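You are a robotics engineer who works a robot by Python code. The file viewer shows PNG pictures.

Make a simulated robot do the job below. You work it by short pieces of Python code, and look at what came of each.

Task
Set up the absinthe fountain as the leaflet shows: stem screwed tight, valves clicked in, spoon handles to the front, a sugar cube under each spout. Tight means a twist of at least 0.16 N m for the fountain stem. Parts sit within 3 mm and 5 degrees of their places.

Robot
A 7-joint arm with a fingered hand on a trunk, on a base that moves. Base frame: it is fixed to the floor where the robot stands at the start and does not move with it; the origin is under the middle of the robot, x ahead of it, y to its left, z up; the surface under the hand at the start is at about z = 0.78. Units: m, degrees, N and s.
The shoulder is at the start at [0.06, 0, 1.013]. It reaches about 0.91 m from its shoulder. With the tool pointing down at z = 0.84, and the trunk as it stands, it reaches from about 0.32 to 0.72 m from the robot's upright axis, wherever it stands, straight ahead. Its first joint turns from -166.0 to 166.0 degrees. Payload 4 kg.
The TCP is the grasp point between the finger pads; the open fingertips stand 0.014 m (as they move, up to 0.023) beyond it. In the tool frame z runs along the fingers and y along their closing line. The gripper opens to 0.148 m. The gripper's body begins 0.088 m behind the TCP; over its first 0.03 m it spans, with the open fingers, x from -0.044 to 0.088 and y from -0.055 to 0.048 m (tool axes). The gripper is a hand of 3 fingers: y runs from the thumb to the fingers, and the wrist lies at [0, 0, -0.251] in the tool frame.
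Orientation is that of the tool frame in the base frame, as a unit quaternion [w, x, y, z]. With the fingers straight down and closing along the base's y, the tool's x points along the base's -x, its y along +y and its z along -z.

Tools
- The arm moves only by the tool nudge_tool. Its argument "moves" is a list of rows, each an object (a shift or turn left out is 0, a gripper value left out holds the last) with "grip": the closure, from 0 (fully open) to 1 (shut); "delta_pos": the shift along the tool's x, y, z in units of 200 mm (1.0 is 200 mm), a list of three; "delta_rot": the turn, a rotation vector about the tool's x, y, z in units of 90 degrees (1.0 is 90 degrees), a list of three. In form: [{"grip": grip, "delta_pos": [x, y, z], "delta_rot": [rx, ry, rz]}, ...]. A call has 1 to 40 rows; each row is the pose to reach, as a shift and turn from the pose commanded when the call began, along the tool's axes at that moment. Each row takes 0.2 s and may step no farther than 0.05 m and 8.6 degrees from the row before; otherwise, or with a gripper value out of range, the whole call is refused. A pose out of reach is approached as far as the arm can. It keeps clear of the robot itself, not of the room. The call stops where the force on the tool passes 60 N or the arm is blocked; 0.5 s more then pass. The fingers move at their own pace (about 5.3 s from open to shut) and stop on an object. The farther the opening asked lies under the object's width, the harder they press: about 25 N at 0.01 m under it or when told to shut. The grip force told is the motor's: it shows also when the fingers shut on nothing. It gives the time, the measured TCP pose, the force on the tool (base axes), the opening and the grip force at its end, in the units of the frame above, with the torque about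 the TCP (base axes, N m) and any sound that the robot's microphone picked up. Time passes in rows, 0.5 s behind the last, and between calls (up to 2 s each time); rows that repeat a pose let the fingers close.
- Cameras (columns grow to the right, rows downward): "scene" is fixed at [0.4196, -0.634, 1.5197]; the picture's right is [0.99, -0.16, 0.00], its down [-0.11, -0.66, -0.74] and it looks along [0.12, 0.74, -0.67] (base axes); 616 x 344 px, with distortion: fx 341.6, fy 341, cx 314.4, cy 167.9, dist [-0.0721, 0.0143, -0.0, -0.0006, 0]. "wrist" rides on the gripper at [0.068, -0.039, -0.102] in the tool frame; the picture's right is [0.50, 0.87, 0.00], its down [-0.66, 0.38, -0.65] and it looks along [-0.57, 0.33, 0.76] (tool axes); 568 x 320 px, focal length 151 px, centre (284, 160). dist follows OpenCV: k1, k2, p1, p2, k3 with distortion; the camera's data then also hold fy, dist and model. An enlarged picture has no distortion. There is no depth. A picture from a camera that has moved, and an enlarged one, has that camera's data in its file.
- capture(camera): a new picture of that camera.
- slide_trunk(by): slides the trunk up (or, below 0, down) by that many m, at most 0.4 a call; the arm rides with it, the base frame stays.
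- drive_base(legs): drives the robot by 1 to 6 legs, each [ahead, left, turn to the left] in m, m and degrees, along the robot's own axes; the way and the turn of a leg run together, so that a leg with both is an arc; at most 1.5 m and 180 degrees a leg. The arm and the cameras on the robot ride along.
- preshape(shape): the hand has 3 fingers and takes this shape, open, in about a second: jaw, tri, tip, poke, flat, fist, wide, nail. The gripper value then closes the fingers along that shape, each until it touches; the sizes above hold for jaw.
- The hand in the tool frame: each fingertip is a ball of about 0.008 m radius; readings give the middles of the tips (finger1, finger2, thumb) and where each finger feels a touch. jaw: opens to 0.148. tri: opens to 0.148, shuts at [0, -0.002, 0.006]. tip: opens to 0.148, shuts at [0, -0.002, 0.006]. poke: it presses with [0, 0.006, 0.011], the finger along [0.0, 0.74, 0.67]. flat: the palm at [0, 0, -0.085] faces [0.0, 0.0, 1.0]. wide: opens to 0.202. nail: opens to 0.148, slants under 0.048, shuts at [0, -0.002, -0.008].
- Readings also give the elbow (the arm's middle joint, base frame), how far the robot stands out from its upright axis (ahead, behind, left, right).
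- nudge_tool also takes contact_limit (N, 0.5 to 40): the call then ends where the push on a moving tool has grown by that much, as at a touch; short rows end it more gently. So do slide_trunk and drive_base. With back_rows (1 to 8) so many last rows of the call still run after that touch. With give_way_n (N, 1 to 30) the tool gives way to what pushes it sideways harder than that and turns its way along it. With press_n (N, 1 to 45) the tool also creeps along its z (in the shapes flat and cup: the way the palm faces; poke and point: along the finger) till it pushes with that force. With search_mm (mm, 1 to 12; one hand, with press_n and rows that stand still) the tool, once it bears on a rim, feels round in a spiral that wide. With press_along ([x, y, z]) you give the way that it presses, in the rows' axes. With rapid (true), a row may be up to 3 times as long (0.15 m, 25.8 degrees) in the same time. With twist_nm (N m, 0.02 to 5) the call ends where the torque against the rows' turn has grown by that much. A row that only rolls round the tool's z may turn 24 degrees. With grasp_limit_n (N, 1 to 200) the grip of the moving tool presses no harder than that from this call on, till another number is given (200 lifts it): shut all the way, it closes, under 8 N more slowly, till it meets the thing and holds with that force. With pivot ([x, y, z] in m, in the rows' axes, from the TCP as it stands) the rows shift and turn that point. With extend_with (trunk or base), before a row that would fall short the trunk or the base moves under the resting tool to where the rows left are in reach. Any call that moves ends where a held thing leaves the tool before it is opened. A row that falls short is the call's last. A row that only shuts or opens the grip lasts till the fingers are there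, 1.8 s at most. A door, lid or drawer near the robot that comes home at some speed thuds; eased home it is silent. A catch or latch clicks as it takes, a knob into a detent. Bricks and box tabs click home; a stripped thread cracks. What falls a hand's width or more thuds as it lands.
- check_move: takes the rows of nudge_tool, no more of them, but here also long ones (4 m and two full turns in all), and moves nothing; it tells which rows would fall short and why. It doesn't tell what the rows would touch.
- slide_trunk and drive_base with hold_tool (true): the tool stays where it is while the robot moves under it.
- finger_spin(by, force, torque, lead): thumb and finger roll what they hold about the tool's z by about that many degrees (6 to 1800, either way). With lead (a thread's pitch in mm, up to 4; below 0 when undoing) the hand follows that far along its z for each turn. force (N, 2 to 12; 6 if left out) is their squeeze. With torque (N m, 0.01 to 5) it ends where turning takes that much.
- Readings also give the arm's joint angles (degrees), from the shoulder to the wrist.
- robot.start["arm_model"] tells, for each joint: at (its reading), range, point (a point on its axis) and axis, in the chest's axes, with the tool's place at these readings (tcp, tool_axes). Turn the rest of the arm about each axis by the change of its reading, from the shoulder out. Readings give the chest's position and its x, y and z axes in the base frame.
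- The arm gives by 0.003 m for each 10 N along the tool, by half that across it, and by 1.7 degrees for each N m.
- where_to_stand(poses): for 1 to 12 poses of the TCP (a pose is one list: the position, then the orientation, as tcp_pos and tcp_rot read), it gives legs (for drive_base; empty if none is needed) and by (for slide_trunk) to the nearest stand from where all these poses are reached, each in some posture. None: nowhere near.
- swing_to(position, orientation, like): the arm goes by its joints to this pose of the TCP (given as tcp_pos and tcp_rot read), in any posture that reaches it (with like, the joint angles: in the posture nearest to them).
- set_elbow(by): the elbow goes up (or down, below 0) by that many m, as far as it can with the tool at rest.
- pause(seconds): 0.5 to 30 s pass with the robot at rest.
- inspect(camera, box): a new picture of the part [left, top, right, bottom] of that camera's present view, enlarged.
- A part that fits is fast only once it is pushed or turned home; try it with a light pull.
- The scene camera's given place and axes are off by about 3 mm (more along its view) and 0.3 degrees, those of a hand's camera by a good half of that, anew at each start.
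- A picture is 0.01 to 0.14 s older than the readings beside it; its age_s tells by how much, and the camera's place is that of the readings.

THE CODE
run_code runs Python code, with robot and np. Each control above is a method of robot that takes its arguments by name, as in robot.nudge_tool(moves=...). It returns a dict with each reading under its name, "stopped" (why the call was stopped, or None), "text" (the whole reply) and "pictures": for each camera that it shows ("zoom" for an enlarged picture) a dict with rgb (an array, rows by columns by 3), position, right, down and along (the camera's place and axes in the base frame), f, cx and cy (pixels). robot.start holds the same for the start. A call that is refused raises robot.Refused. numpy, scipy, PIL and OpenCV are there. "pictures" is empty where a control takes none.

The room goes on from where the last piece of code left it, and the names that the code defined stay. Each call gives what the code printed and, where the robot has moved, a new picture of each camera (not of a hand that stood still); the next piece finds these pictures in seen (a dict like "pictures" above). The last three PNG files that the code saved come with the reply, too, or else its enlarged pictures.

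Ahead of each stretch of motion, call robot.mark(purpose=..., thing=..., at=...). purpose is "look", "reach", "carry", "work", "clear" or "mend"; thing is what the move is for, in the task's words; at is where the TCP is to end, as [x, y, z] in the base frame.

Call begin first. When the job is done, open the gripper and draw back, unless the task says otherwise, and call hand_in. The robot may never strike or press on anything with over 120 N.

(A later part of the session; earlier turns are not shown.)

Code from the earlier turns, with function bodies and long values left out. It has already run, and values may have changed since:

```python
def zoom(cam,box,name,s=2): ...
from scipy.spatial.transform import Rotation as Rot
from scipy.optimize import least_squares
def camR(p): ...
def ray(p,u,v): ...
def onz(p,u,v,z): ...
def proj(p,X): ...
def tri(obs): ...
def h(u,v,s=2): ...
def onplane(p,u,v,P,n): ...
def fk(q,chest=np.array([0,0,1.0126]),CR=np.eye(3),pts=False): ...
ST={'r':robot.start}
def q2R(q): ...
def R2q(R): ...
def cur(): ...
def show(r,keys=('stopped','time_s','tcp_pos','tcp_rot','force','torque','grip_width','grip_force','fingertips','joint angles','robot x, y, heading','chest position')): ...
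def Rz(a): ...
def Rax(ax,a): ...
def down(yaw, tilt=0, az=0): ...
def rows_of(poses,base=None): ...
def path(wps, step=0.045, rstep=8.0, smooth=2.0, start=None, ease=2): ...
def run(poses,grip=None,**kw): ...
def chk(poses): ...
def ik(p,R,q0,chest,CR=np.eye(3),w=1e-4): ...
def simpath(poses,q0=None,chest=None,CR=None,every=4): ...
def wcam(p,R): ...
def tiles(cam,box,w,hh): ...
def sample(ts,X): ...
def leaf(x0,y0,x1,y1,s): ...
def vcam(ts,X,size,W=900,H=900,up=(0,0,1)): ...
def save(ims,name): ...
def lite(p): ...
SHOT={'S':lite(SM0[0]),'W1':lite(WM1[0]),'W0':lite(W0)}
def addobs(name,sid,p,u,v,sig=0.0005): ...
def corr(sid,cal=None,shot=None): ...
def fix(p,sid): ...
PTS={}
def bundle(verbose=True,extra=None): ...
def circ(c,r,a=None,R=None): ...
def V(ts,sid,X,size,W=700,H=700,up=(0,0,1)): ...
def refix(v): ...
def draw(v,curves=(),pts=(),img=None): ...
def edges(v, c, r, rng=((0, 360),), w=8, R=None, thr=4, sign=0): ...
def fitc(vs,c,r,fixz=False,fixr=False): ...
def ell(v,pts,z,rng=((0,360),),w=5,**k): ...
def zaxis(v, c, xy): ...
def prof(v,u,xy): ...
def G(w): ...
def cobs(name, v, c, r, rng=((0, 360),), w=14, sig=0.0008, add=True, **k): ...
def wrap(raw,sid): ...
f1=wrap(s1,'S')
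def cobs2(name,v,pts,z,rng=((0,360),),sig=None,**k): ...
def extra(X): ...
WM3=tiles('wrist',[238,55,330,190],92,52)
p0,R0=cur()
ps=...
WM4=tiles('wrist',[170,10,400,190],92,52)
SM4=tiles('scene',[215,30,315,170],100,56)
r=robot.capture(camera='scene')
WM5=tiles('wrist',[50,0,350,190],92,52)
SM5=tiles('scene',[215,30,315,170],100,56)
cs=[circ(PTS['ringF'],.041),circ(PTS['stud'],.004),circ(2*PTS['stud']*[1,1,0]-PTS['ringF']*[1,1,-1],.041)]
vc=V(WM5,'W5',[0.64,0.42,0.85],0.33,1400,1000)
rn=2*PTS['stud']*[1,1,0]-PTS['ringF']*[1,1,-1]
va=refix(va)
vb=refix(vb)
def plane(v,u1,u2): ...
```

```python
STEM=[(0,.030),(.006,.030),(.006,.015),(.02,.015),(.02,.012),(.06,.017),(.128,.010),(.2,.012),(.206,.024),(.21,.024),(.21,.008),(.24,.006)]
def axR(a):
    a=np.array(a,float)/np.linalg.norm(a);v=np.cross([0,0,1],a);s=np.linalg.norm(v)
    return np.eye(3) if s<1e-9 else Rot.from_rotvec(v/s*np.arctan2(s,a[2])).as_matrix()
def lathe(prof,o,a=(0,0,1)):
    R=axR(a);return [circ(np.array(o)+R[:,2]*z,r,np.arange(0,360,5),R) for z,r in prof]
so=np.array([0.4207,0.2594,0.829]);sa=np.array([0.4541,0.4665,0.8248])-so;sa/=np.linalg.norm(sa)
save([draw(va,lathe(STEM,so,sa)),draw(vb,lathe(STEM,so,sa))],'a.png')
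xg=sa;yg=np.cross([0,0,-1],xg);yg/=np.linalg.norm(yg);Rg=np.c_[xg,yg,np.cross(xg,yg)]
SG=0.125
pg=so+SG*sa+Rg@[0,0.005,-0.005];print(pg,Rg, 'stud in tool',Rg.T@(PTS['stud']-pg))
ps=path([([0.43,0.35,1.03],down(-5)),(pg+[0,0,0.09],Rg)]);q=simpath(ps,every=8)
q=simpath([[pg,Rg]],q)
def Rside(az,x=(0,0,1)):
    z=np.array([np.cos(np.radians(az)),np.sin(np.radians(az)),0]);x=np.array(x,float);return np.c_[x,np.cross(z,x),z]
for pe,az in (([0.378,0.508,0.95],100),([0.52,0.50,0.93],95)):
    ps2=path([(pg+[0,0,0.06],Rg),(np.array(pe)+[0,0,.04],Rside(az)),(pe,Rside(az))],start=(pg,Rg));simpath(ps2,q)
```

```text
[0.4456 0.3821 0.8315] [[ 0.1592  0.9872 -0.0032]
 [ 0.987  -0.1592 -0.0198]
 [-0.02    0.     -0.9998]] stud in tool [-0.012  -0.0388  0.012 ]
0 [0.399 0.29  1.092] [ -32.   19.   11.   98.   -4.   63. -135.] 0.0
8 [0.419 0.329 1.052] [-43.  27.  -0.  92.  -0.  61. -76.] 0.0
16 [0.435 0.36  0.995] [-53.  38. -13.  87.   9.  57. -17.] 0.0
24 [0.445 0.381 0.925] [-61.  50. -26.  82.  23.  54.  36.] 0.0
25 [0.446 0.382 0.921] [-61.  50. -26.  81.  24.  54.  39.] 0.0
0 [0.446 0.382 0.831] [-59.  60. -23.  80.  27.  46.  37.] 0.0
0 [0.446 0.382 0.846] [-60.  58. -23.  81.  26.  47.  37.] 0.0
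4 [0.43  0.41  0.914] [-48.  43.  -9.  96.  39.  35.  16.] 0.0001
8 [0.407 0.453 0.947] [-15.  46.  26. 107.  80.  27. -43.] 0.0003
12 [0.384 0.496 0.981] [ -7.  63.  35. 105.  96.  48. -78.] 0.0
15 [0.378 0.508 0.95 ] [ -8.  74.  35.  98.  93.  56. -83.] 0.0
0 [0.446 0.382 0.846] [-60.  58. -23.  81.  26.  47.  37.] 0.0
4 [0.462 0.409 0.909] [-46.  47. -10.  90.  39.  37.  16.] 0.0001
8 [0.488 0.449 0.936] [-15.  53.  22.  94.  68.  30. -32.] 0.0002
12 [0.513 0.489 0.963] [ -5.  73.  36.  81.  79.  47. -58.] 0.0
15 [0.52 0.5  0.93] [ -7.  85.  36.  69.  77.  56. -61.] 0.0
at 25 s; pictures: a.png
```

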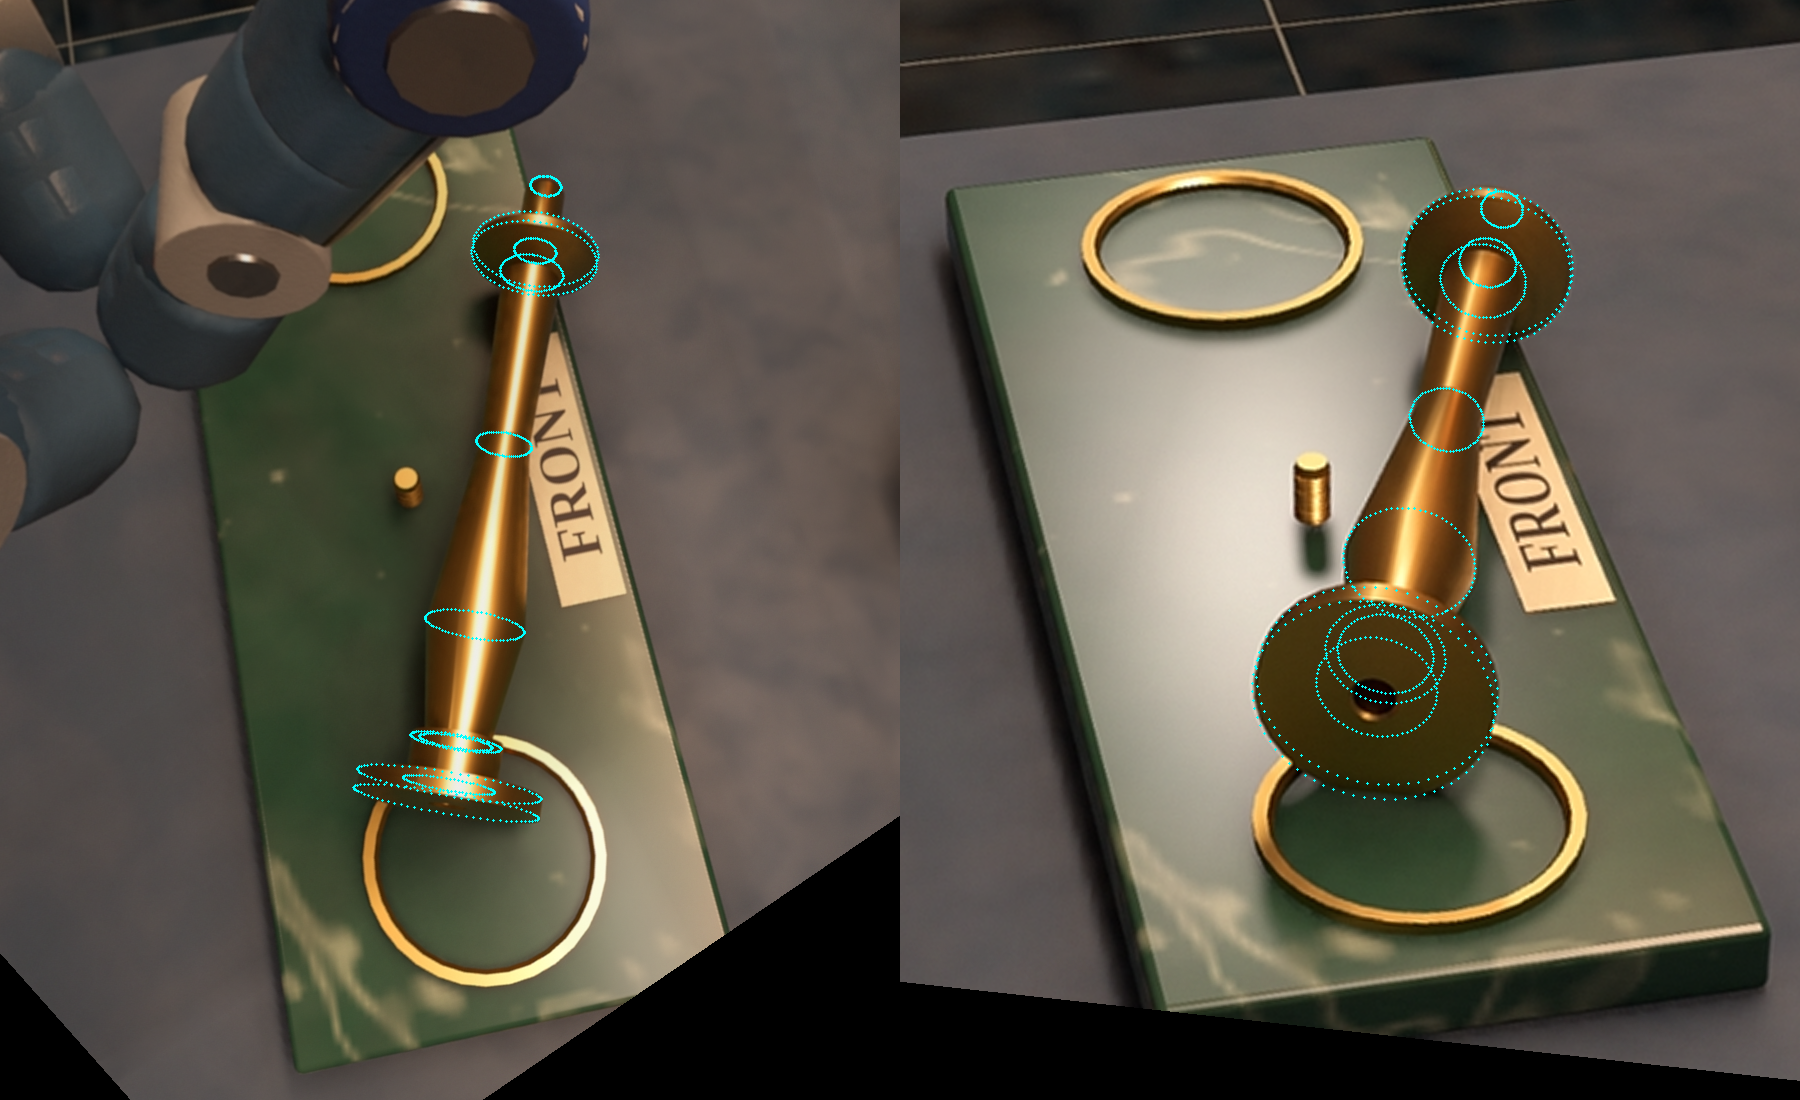

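```python
SG=0.129
pg=so+SG*sa+Rg@[0,0.0065,-0.0045]
robot.mark(purpose='mend',thing='fountain stem',at=pg.tolist())
r=show(robot.preshape(shape='jaw'))
ps=path([([0.43,0.35,1.03],down(-5)),(pg+[0,0,0.05],Rg)])
r=run(ps,grip=G(0.056))
WM6=tiles('wrist',[130,0,430,240],92,52);SHOT['W6']=lite(WM6[0])
va=V(WM6,'W6',[0.43,0.39,0.82],0.33,1300,1000,up=(0,-1,0))
save([draw(va,lathe(STEM,so,sa)+[circ(PTS['stud'],.004),circ(PTS['ringF'],.041)])],'a.png')
b=zoom('scene',[225,85,325,160],'b.png')
```

```text
stopped: None; time_s: 25.4; tcp_pos: [0.3985, 0.2884, 1.0936]; tcp_rot: [-0.001, 0.718, -0.696, 0.002]; force: [0.5, 0.6, 0.2]; torque: [-0.03, 0.0, -0.01]; grip_width: 0.1373; grip_force: 0.0; fingertips: [[0.0659, 0.0389, 0.0079], [-0.068, 0.0377, 0.0084], [-0.0001, -0.0761, 0.0079]]; joint angles: [-31.0, 18.3, 11.6, 98.8, -4.2, 63.1, -137.9]; robot x, y, heading: [-0.0054, 0.0025, 0.1]; chest position: [0.0001, -0.0006, 1.1478]
stopped: None; time_s: 31.2; tcp_pos: [0.4479, 0.385, 0.8795]; tcp_rot: [0.006, 0.763, 0.647, -0.01]; force: [0.3, 0.0, -0.6]; torque: [0.02, -0.02, 0.0]; grip_width: 0.0558; grip_force: 0.1; fingertips: [[0.0312, 0.018, 0.006], [-0.0312, 0.018, 0.0056], [0.0, -0.0366, 0.0065]]; joint angles: [-60.5, 55.1, -24.7, 80.4, 25.4, 51.2, 38.2]; robot x, y, heading: [-0.0054, 0.0025, 0.1]; chest position: [0.0002, -0.0005, 1.1473]
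   extra {"joints allow a turn about the tool's z of": [150.0, -260.0]}
b.png (346, 616, 3) {'f': 1559.3, 'cx': 489.3, 'cy': 382.5}
at 31 s; pictures: scene, wrist, a.png, b.png
```

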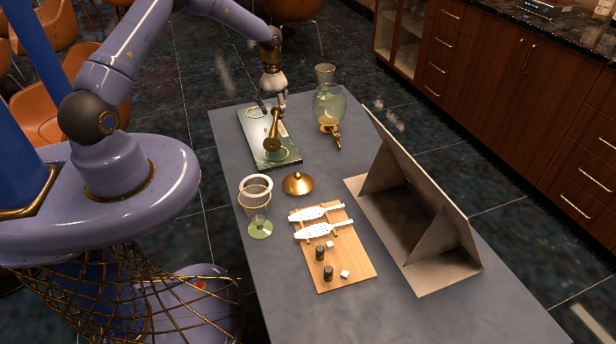

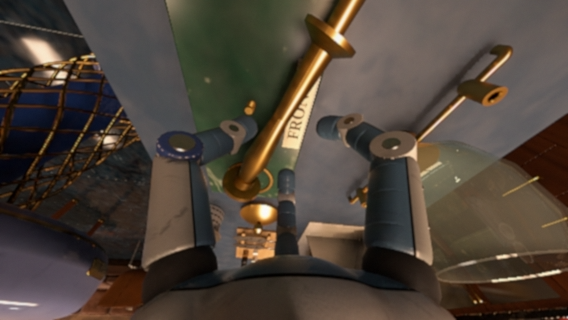

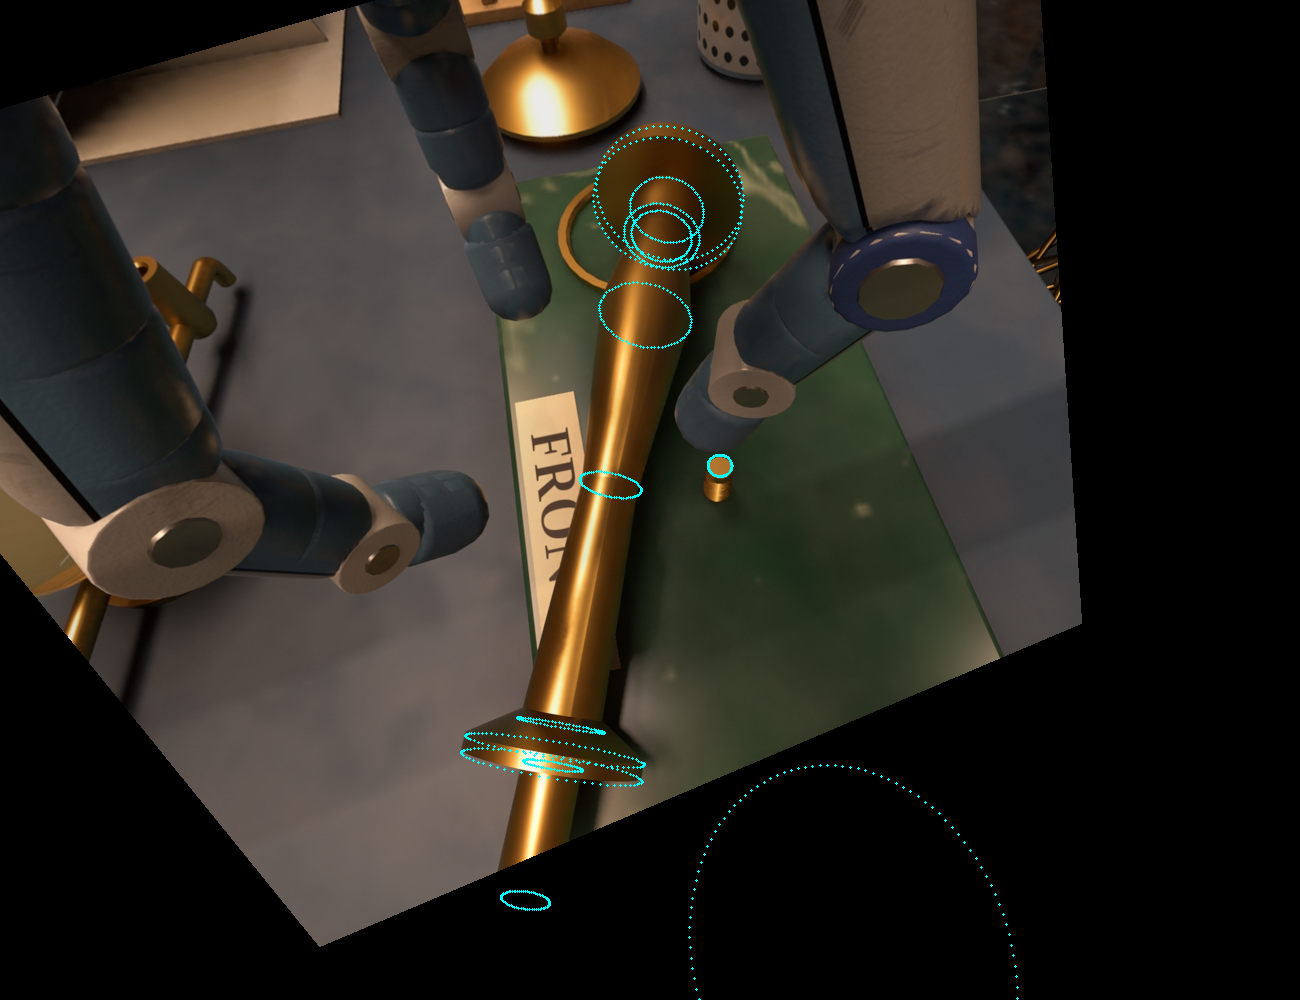

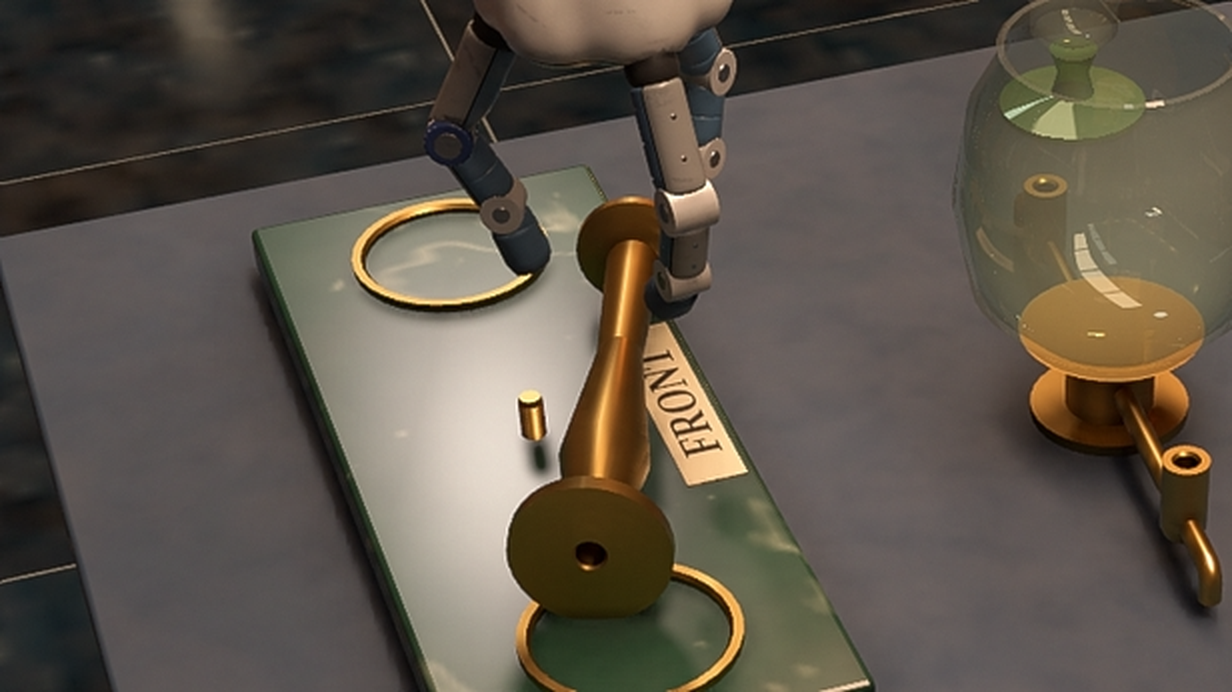

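```python
cobs('stud',va,PTS['stud'],.004,w=5,sig=.001)
addobs('lab3','W6',va['raw'],574,391,.001);addobs('lab4','W6',va['raw'],515,402,.001)
ps=path([(pg,Rg)],step=0.015)
ps+=[[pg,Rg,None],[pg,Rg,1.0],[pg,Rg,1.0],[pg,Rg,1.0]]
r=run(ps,grasp_limit_n=25)
if r.get('touch') and all(t is not None and len(t) for t in r['touch']) and len(r['touch'])==3:
    ps=path([(pg+[0,0,0.012],Rg)],step=0.006);ps+=[ps[-1]]*3
    r=run(ps)
b=zoom('scene',[225,95,325,165],'b.png');a=zoom('wrist',[180,10,400,220],'a.png')
```

```text
stud W6 [0.4053 0.3769 0.8197] 0.004 0.0 90
stopped: None; time_s: 36.2; tcp_pos: [0.4472, 0.3873, 0.8293]; tcp_rot: [0.006, 0.759, 0.651, -0.004]; force: [-0.4, 1.0, 0.5]; torque: [0.04, -0.03, -0.04]; grip_width: 0.0116; grip_force: 25.1; fingertips: [[0.0041, 0.0051, 0.0048], [-0.0039, 0.0039, 0.005], [0.0004, -0.0221, 0.0063]]; joint angles: [-59.4, 60.1, -22.4, 80.1, 26.6, 45.5, 37.0]; robot x, y, heading: [-0.0054, 0.0025, 0.1]; chest position: [0.0004, -0.0004, 1.1473]
   extra {'mean force': [0.22, 0.03, 0.06], 'touch': [None, None, [-0.0008, -0.0181, 0.0052]], "joints allow a turn about the tool's z of": [150.0, -260.0]}
b.png (346, 616, 3) {'f': 1673.6, 'cx': 502.5, 'cy': 360.6}
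a.png (320, 568, 3) {'f': 230.7, 'cx': 274.9, 'cy': 228.6}
at 36 s; pictures: scene, wrist, b.png, a.png
```

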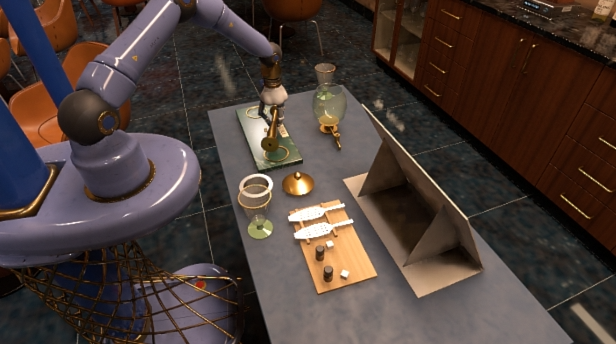

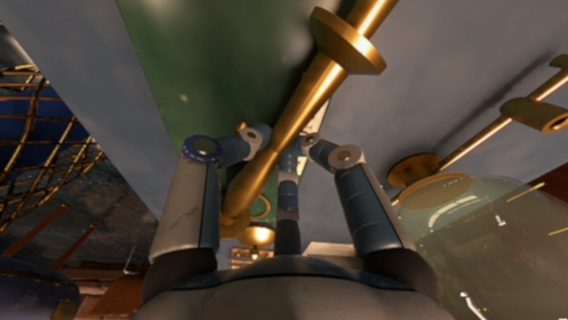

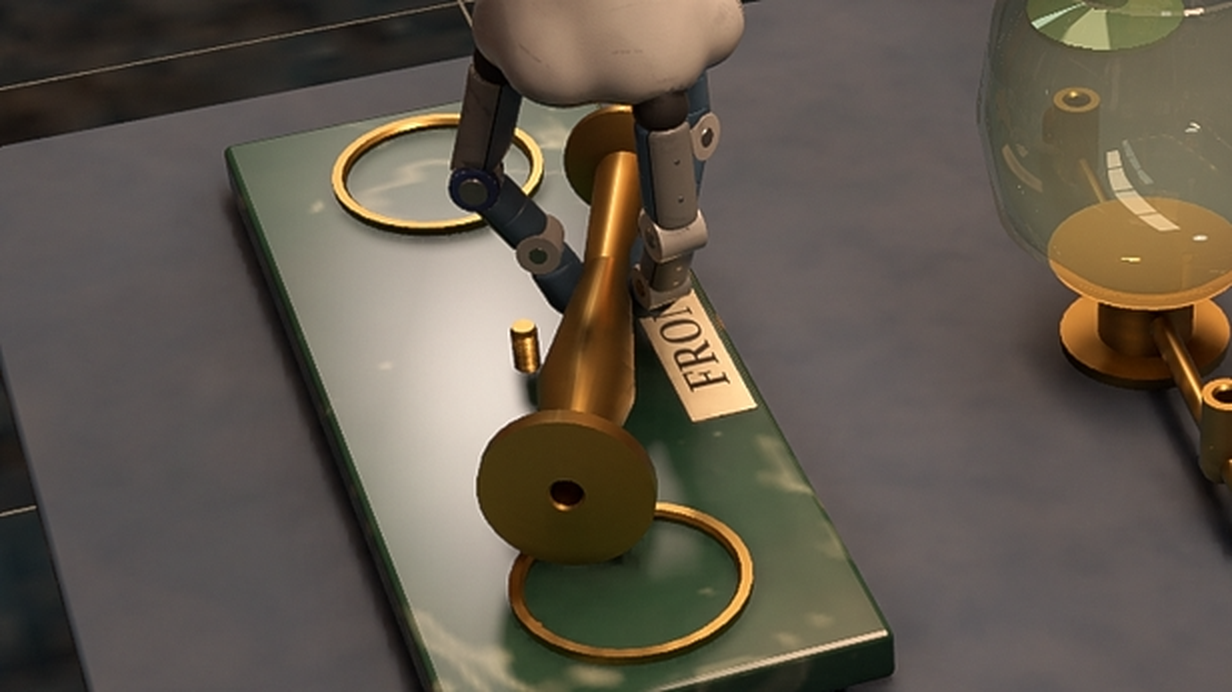

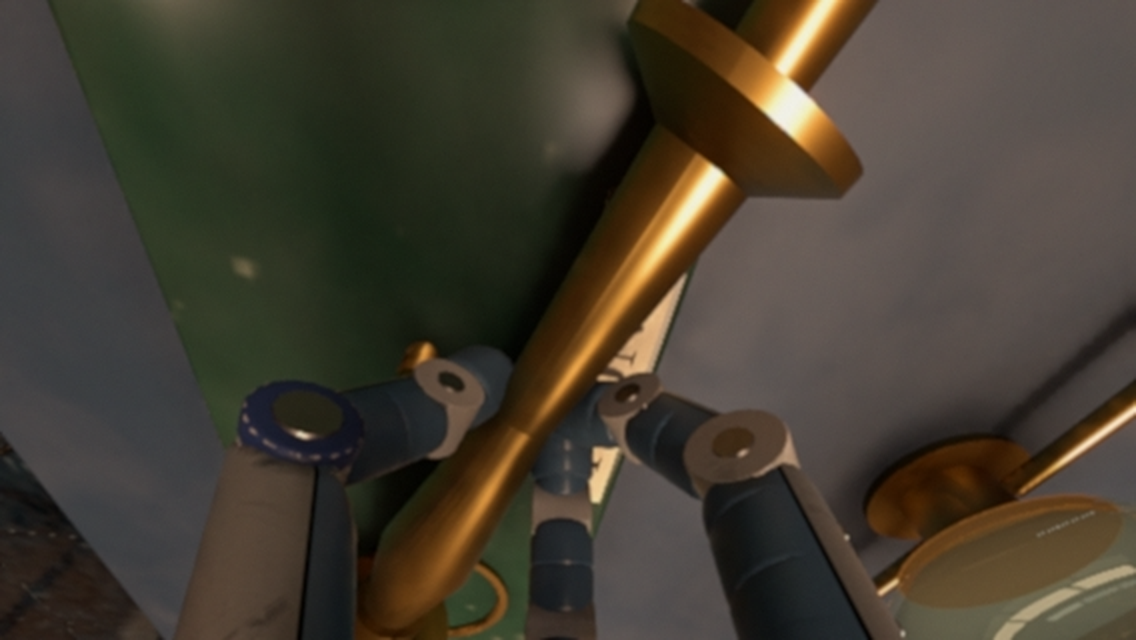

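```python
print(r['text'])
WM7=tiles('wrist',[190,0,400,250],92,52);SHOT['W7']=lite(WM7[0]);SM7=tiles('scene',[220,85,320,170],100,56)
va=V(WM7,'W7',[0.445,0.41,0.825],0.2,1000,1100,up=(0,-1,0));vb=V(SM7,'S',[0.43,0.35,0.83],0.26,800,1100)
p0,R0=cur()
def balls(v,r=None):
    r=r or ST['r'];p0,R0=np.array(r['tcp_pos']),q2R(r['tcp_rot'])
    return [circ(p0+R0@t,.008,np.arange(0,360,10),axR(p0+R0@t-v['position'])) for t in np.array(r['fingertips'])]
save([draw(va,lathe(STEM,so,sa)+balls(va)),draw(vb,lathe(STEM,so,sa)+balls(vb))],'a.png')
```

```text
time_s: 36.2
tcp_pos: [0.4472, 0.3873, 0.8293]
tcp_rot: [0.006, 0.759, 0.651, -0.004]
force: [-0.4, 1.0, 0.5]
mean force: [0.22, 0.03, 0.06]
torque: [0.04, -0.03, -0.04]
grip_width: 0.0116
grip_force: 25.1
shape: jaw
fingertips: [[0.0041, 0.0051, 0.0048], [-0.0039, 0.0039, 0.005], [0.0004, -0.0221, 0.0063]]
touch: [-, -, [-0.0008, -0.0181, 0.0052]]
joint angles: [-59.4, 60.1, -22.4, 80.1, 26.6, 45.5, 37.0]
elbow: [0.229, 0.2595, 1.2866]
joints allow a turn about the tool's z of: [150.0, -260.0]
trunk travel left (down, up): [-0.583, 0.007]
robot x, y, heading: [-0.0054, 0.0025, 0.1]
stands out: [0.502, 0.285, 0.488, 0.261]
chest position: [0.0004, -0.0004, 1.1473]
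chest axes: [[1.0, 0.0, -0.0002], [0.0, 1.0, -0.0004], [0.0002, 0.0004, 1.0]]
at 36 s; pictures: a.png
```

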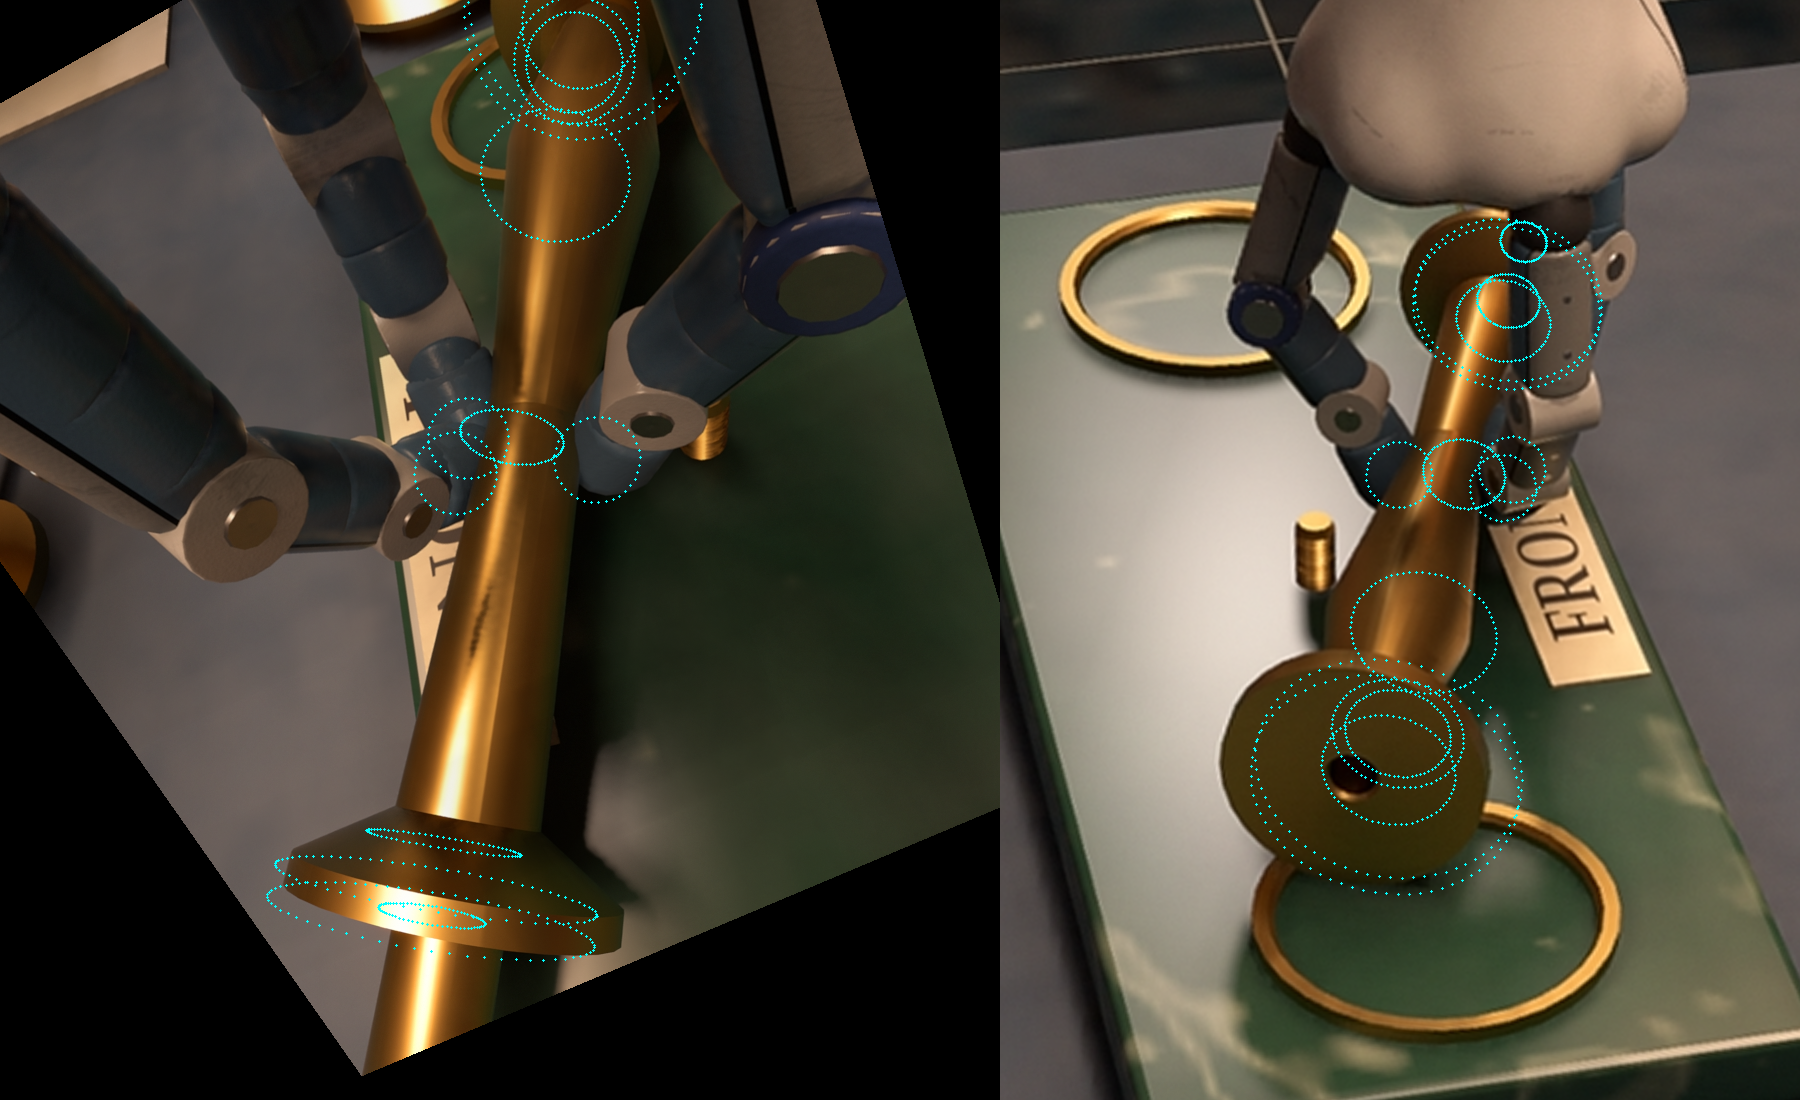

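```python
p0,R0=cur()
ps=path([(p0+[0,0,0.010],R0)],step=0.005);ps+=[ps[-1]]*3
r=run(ps)
b=zoom('scene',[225,95,325,165],'b.png');a=zoom('wrist',[180,10,400,220],'a.png')
```

```text
stopped: None; time_s: 38.5; tcp_pos: [0.4469, 0.3861, 0.8407]; tcp_rot: [0.006, 0.759, 0.652, -0.004]; force: [0.8, 0.2, -4.4]; torque: [0.09, -0.08, 0.0]; grip_width: 0.0117; grip_force: 25.4; fingertips: [[0.0037, 0.0037, 0.0043], [-0.0025, 0.0039, 0.0048], [0.0004, -0.0221, 0.0063]]; joint angles: [-59.4, 58.9, -22.7, 80.3, 26.1, 46.4, 37.1]; robot x, y, heading: [-0.0054, 0.0025, 0.1]; chest position: [0.0004, -0.0003, 1.1473]
   extra {'mean force': [0.25, -0.14, -4.83], 'touch': [None, None, [0.0005, -0.0187, 0.0052]], "joints allow a turn about the tool's z of": [150.0, -260.0]}
b.png (346, 616, 3) {'f': 1673.6, 'cx': 502.5, 'cy': 360.6}
a.png (320, 568, 3) {'f': 230.7, 'cx': 274.9, 'cy': 228.6}
at 39 s; pictures: scene, wrist, b.png, a.png
```

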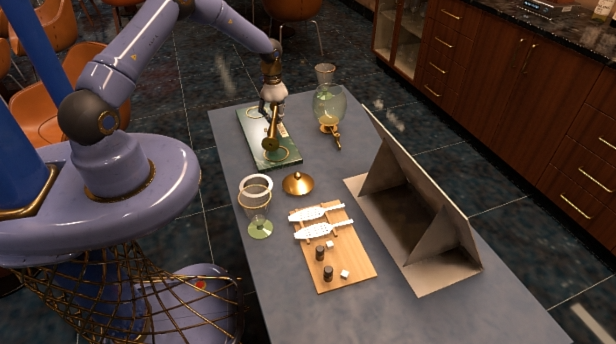

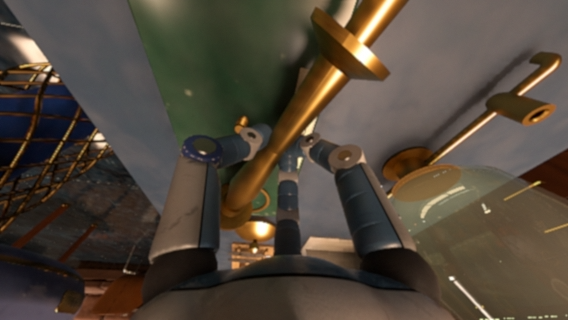

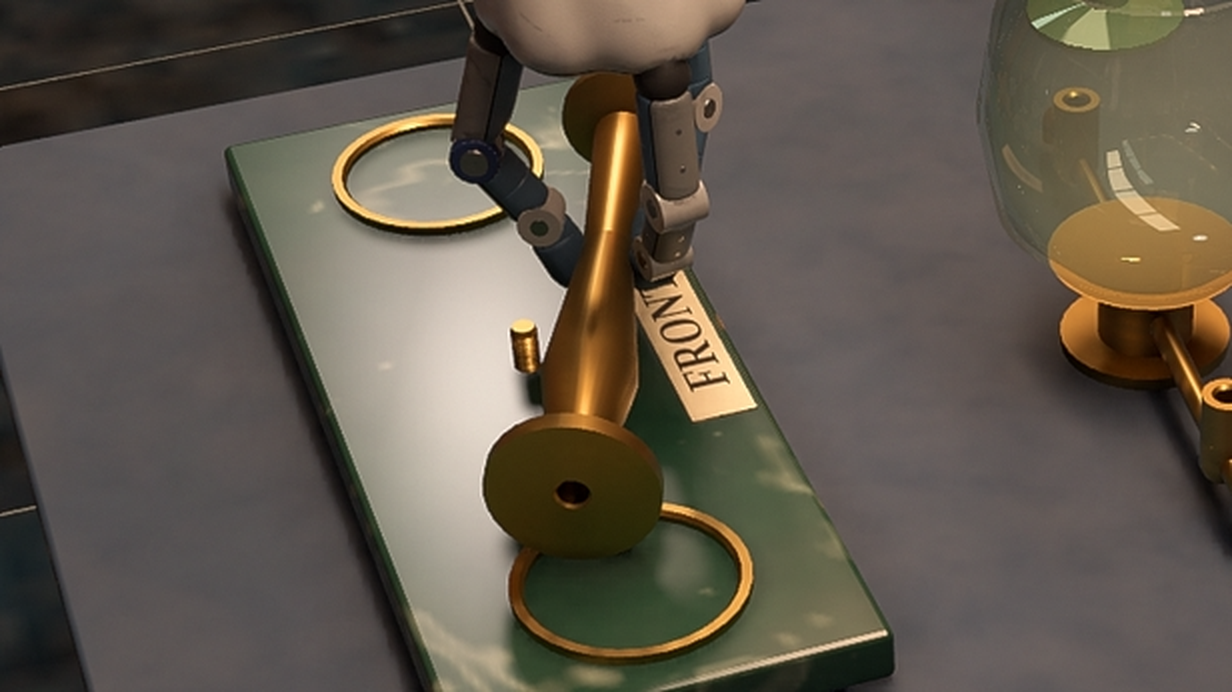

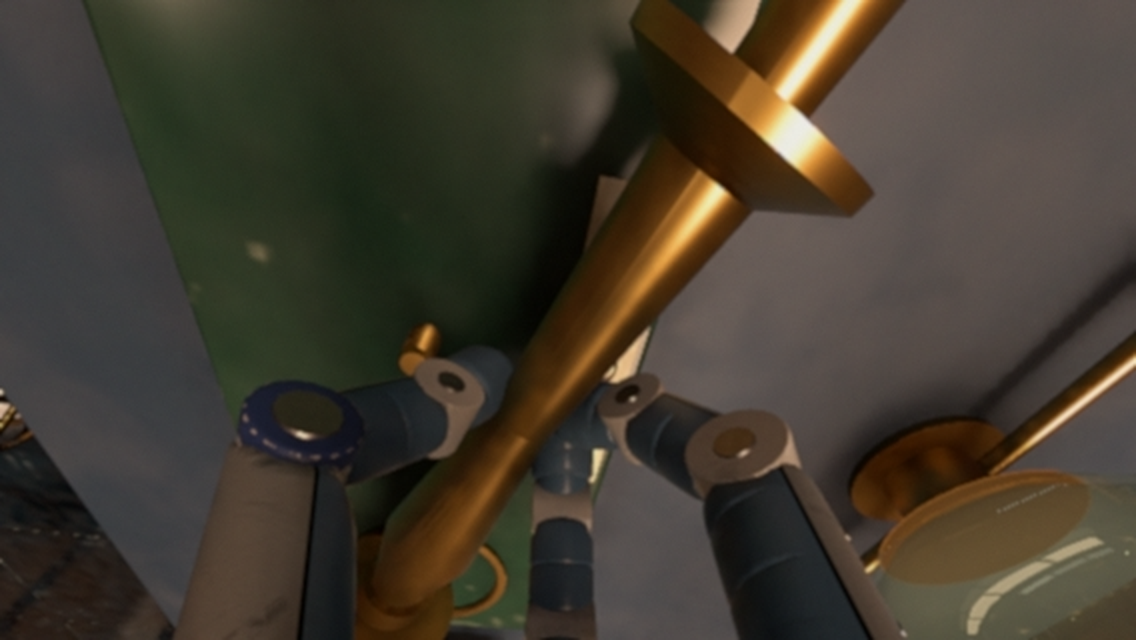

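```python
p0,R0=cur()
PIN=np.array([0,-0.0105,0.004]);P0=p0+R0@PIN
SM8=tiles('scene',[220,85,320,170],100,56);WM8=tiles('wrist',[190,0,400,250],92,52);SHOT['W8']=lite(WM8[0])
def fitlathe(vs,items,o,a,w=(14,6,4),free=(1,1,1,1,1)):
    # items: (view index, height, radius, angle ranges about the side facing the camera)
    o=np.array(o,float);a=np.array(a,float)/np.linalg.norm(a);free=np.array(free,float)
    for ww in w:
        R=axR(a);E=[]
        for vi,z,rr,rng in items:
            v=vs[vi];c=o+a*z;dl=R.T@(v['position']-c)
            off=np.degrees(np.arctan2(dl[1],dl[0])-np.arctan2(v['position'][1]-c[1],v['position'][0]-c[0]))
            e=edges(v,c,rr,[(x+off,y+off) for x,y in rng],ww,R);E.append((vi,z,rr,e))
        def mk(x): x=x*free;aa=a+R[:,0]*x[3]*5+R[:,1]*x[4]*5;return o+R@x[:3],aa/np.linalg.norm(aa)
        def f(x):
            oo,aa=mk(x);RR=axR(aa);res=[x*30]
            for vi,z,rr,e in E:
                if not len(e): continue
                U=proj(vs[vi],circ(oo+aa*z,rr,np.arange(0,361,1.),RR));i=((e[:,None]-U[None,:-1])**2).sum(2).argmin(1)
                T=U[i+1]-U[i];T/=np.linalg.norm(T,axis=1)[:,None];d=e-U[i];res.append(d[:,0]*T[:,1]-d[:,1]*T[:,0])
            return np.concatenate(res)
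        s=least_squares(f,np.zeros(5),loss='cauchy',f_scale=1.5,x_scale=1e-3,diff_step=None);o,a=mk(s.x)
    print('fit',o,a,'med px',np.median(np.abs(s.fun)).round(2),[len(e[3]) for e in E])
    return o,a,[np.concatenate([e[3] for e in E if e[0]==i]+[np.zeros((0,2))]) for i in range(len(vs))]
va=V(WM8,'W8',[0.445,0.41,0.835],0.24,900,1000,up=(0,-1,0));vb=V(SM8,'S',[0.43,0.35,0.83],0.26,700,1000)
hole=onplane(fix(b,'S'),*h(572,494),np.array([0.42,0.259,0]),np.array([0,1.,0]));print(hole,P0)
o,a_,E=fitlathe([va,vb],[(0,.21,.024,((-80,80),)),(0,.206,.024,((-70,70),)),(1,0,.03,((-120,120),))],hole,P0-hole,w=(20,10,5))
save([draw(va,lathe(STEM,o,a_),E[0]),draw(vb,lathe(STEM,o,a_),E[1])],'a.png')
print('in tool',R0.T@(o-p0),R0.T@a_, R0.T@(o+a_*.13-p0))
```

```text
[0.4157 0.259  0.8318] [0.4365 0.3876 0.8367]
fit [0.4158 0.2579 0.8328] [0.1658 0.9812 0.0987] med px 0.33 [27, 28, 44]
in tool [-0.1313 -0.0114  0.0097] [ 0.9935  0.0163 -0.1125] [-0.0021 -0.0093 -0.0049]
at 39 s; pictures: a.png
```

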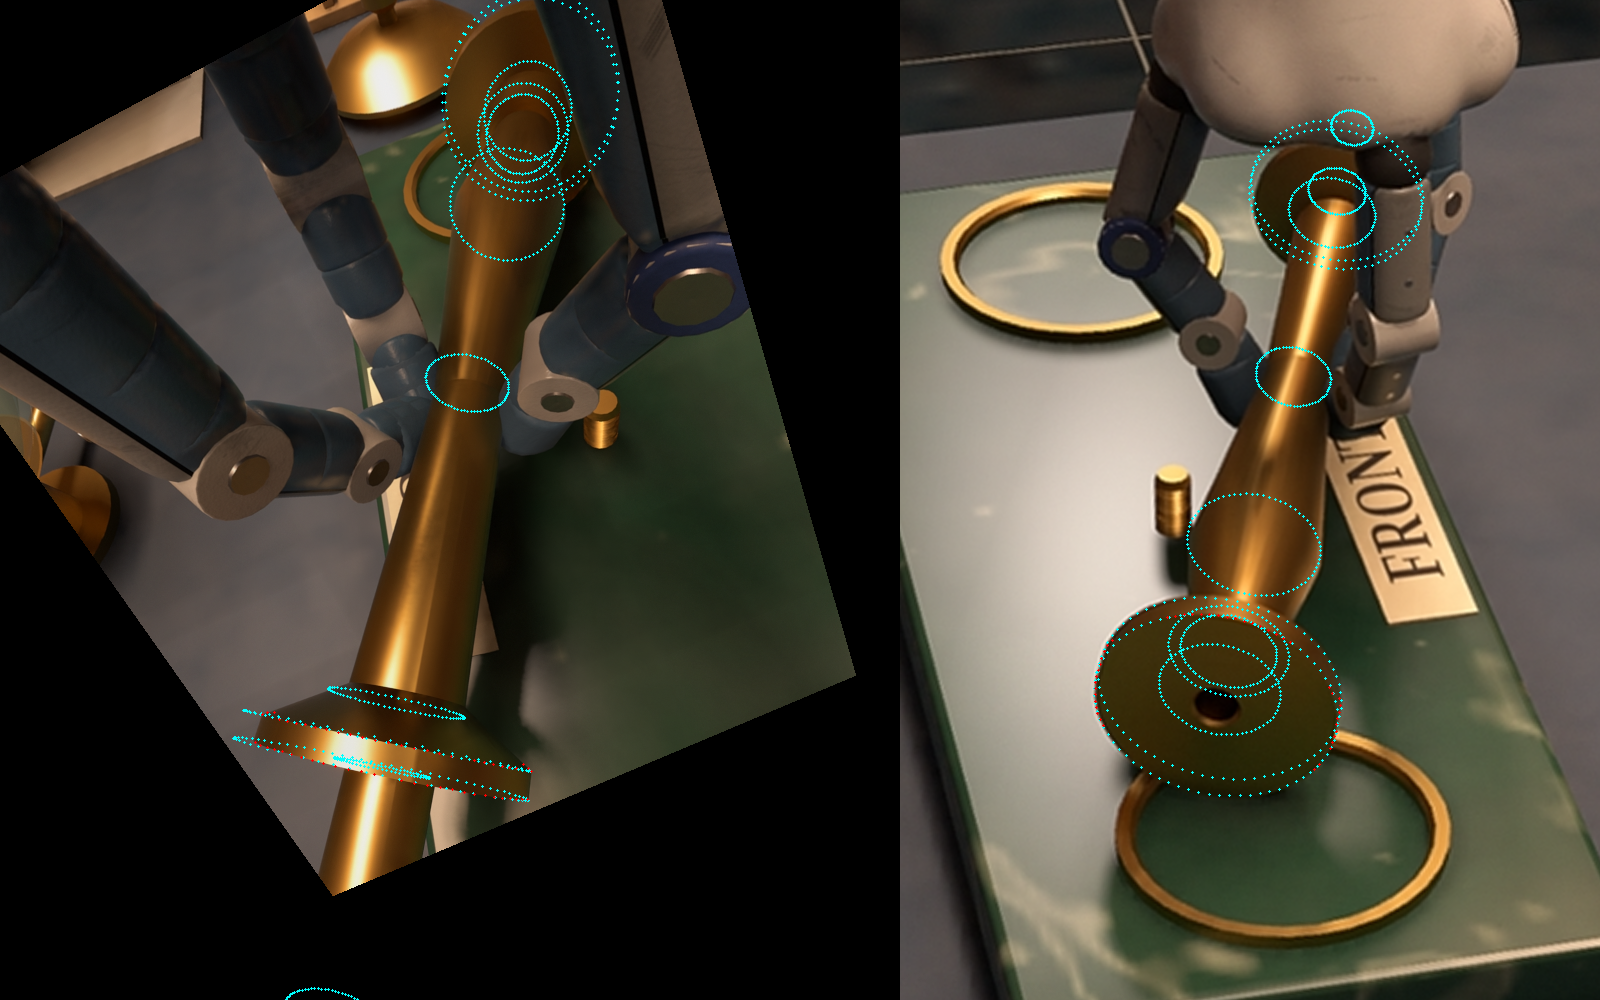

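```python
Fc,e=tri([(va,395,757),(vb,1336-900,209)]);print(Fc,e)
o=np.array([0.4158,0.2585,0.8322]);a_=(Fc-o)/np.linalg.norm(Fc-o);print(np.linalg.norm(Fc-o),a_,'waist in tool',R0.T@(o+a_*.13-p0))
az0=np.degrees(np.arctan2(a_[1],a_[0]));el0=np.degrees(np.arcsin(a_[2]))
hx=np.array([np.sin(np.radians(az0)),-np.cos(np.radians(az0)),0]);dn=np.cross(a_,hx);dn*=-np.sign(dn[2])
Ed=o+0.029*dn;print(az0,el0,Ed)
def ss(x): x=np.clip(x,0,1);return x*x*(3-2*x)
RN=PTS['ringN'].copy();ps=[];n=22
Mend=Rz(110-az0)@Rax(hx,90-el0);oend=Ed+Mend@(o-Ed);sh=np.array([RN[0],RN[1],0.8105])-oend;print(sh)
for i in range(1,n+1):
    t=ss(i/n);M=Rz((110-az0)*np.clip((t-0.15)/0.85,0,1))@Rax(hx,(90-el0)*t)
    ps.append([Ed+M@(p0-Ed)+sh*ss((t-0.6)/0.4),M@R0,None])
def armpts(poses,every=3,q=None):
    q=np.array(ST['r']['joint angles'] if q is None else q);ch=np.array(ST['r']['chest position']);CR=np.array(ST['r']['chest axes']).T
    for i,P in enumerate(poses):
        q,e=ik(P[0],P[1],q,ch,CR)
        if i%every==0 or i==len(poses)-1: PP=fk(q,ch,CR,True)[2];print(i,P[0].round(3),q.round(),'elbow',PP[3].round(2),'wrist',PP[5].round(3),round(e,4))
    return q
armpts(ps);chk(ps)
```

```text
[0.4503 0.4627 0.8483] [0.1, 0.1]
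0.20773068188176105 [0.1662 0.983  0.0777] waist in tool [-0.0013 -0.0094 -0.0016]
80.40531925961214 4.458587386758589 [0.4162 0.2607 0.8033]
[0.0062 0.011  0.0072]
0 [0.447 0.386 0.842] [-59.  58. -22.  81.  26.  46.  37.] elbow [0.23 0.25 1.29] wrist [0.446 0.387 1.093] 0.0
3 [0.446 0.38  0.857] [-55.  52. -18.  90.  30.  38.  29.] elbow [0.23 0.23 1.33] wrist [0.44  0.352 1.106] 0.0
6 [0.438 0.367 0.883] [-39.  43.  -2. 104.  40.  24.   8.] elbow [0.26 0.16 1.37] wrist [0.427 0.283 1.119] 0.0001
9 [0.425 0.341 0.911] [ -4.  43.  30. 115.  53.  16. -27.] elbow [0.31 0.03 1.37] wrist [0.425 0.193 1.113] 0.0002
12 [0.42  0.307 0.93 ] [ 20.  53.  43. 118.  53.  26. -49.] elbow [ 0.34 -0.07  1.33] wrist [0.445 0.106 1.079] 0.0
15 [0.427 0.278 0.941] [ 27.  63.  41. 110.  46.  45. -55.] elbow [ 0.35 -0.12  1.28] wrist [0.481 0.05  1.03 ] 0.0
18 [0.436 0.258 0.943] [ 28.  71.  40. 100.  42.  60. -55.] elbow [ 0.36 -0.13  1.23] wrist [0.513 0.023 0.985] 0.0
21 [0.441 0.249 0.942] [ 28.  75.  39.  95.  40.  66. -55.] elbow [ 0.37 -0.13  1.21] wrist [0.525 0.014 0.965] 0.0
22 every row is in reach
fingertips at the last pose, as now bent (base frame): [[0.443, 0.255, 0.946], [0.443, 0.256, 0.939], [0.418, 0.248, 0.941]]
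at 39 s; pictures: scene, wrist
```

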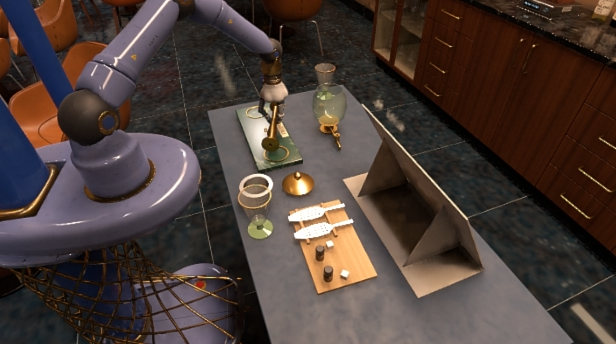

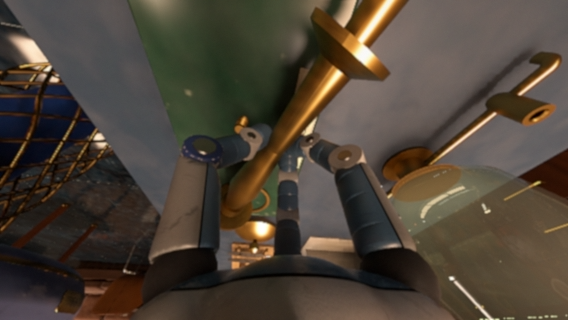

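```python
robot.mark(purpose='mend',thing='fountain stem',at=ps[-1][0].tolist())
r=run(ps+[ps[-1]]*2)
SM9=tiles('scene',[225,65,325,180],100,56);WM9=tiles('wrist',[190,0,400,260],92,52);SHOT['W9']=lite(WM9[0])
o=np.array([RN[0],RN[1],0.8105]);a_=np.array([0,0,1.])
va=V(WM9,'W9',[RN[0],RN[1],0.93],0.22,900,1100);vb=V(SM9,'S',[RN[0],RN[1],0.92],0.3,700,1100)
save([draw(va,lathe(STEM,o,a_)),draw(vb,lathe(STEM,o,a_))],'a.png')
```

```text
stopped: stopped in row 24: the held thing left the tool; the commanded pose is now the measured one; time_s: 44.1; tcp_pos: [0.4405, 0.2487, 0.9427]; tcp_rot: [-0.549, 0.421, 0.606, 0.392]; force: [-0.2, 0.4, -0.9]; torque: [0.06, -0.02, 0.0]; grip_width: 0.0102; grip_force: 0.0; fingertips: [[-0.0009, 0.002, 0.0005], [-0.0074, -0.0045, 0.0051], [-0.0004, -0.0116, 0.0018]]; joint angles: [25.2, 73.4, 35.6, 94.9, 43.7, 67.9, -57.1]; robot x, y, heading: [-0.0054, 0.0025, 0.1]; chest position: [0.0002, -0.0008, 1.1482]
   extra {'mean force': [0.05, -0.19, -2.88], "joints allow a turn about the tool's z of": [240.0, -170.0], 'stopped in row 24': 'the held thing left the tool; the commanded pose is now the measured one'}
at 44 s; pictures: scene, wrist, a.png
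```

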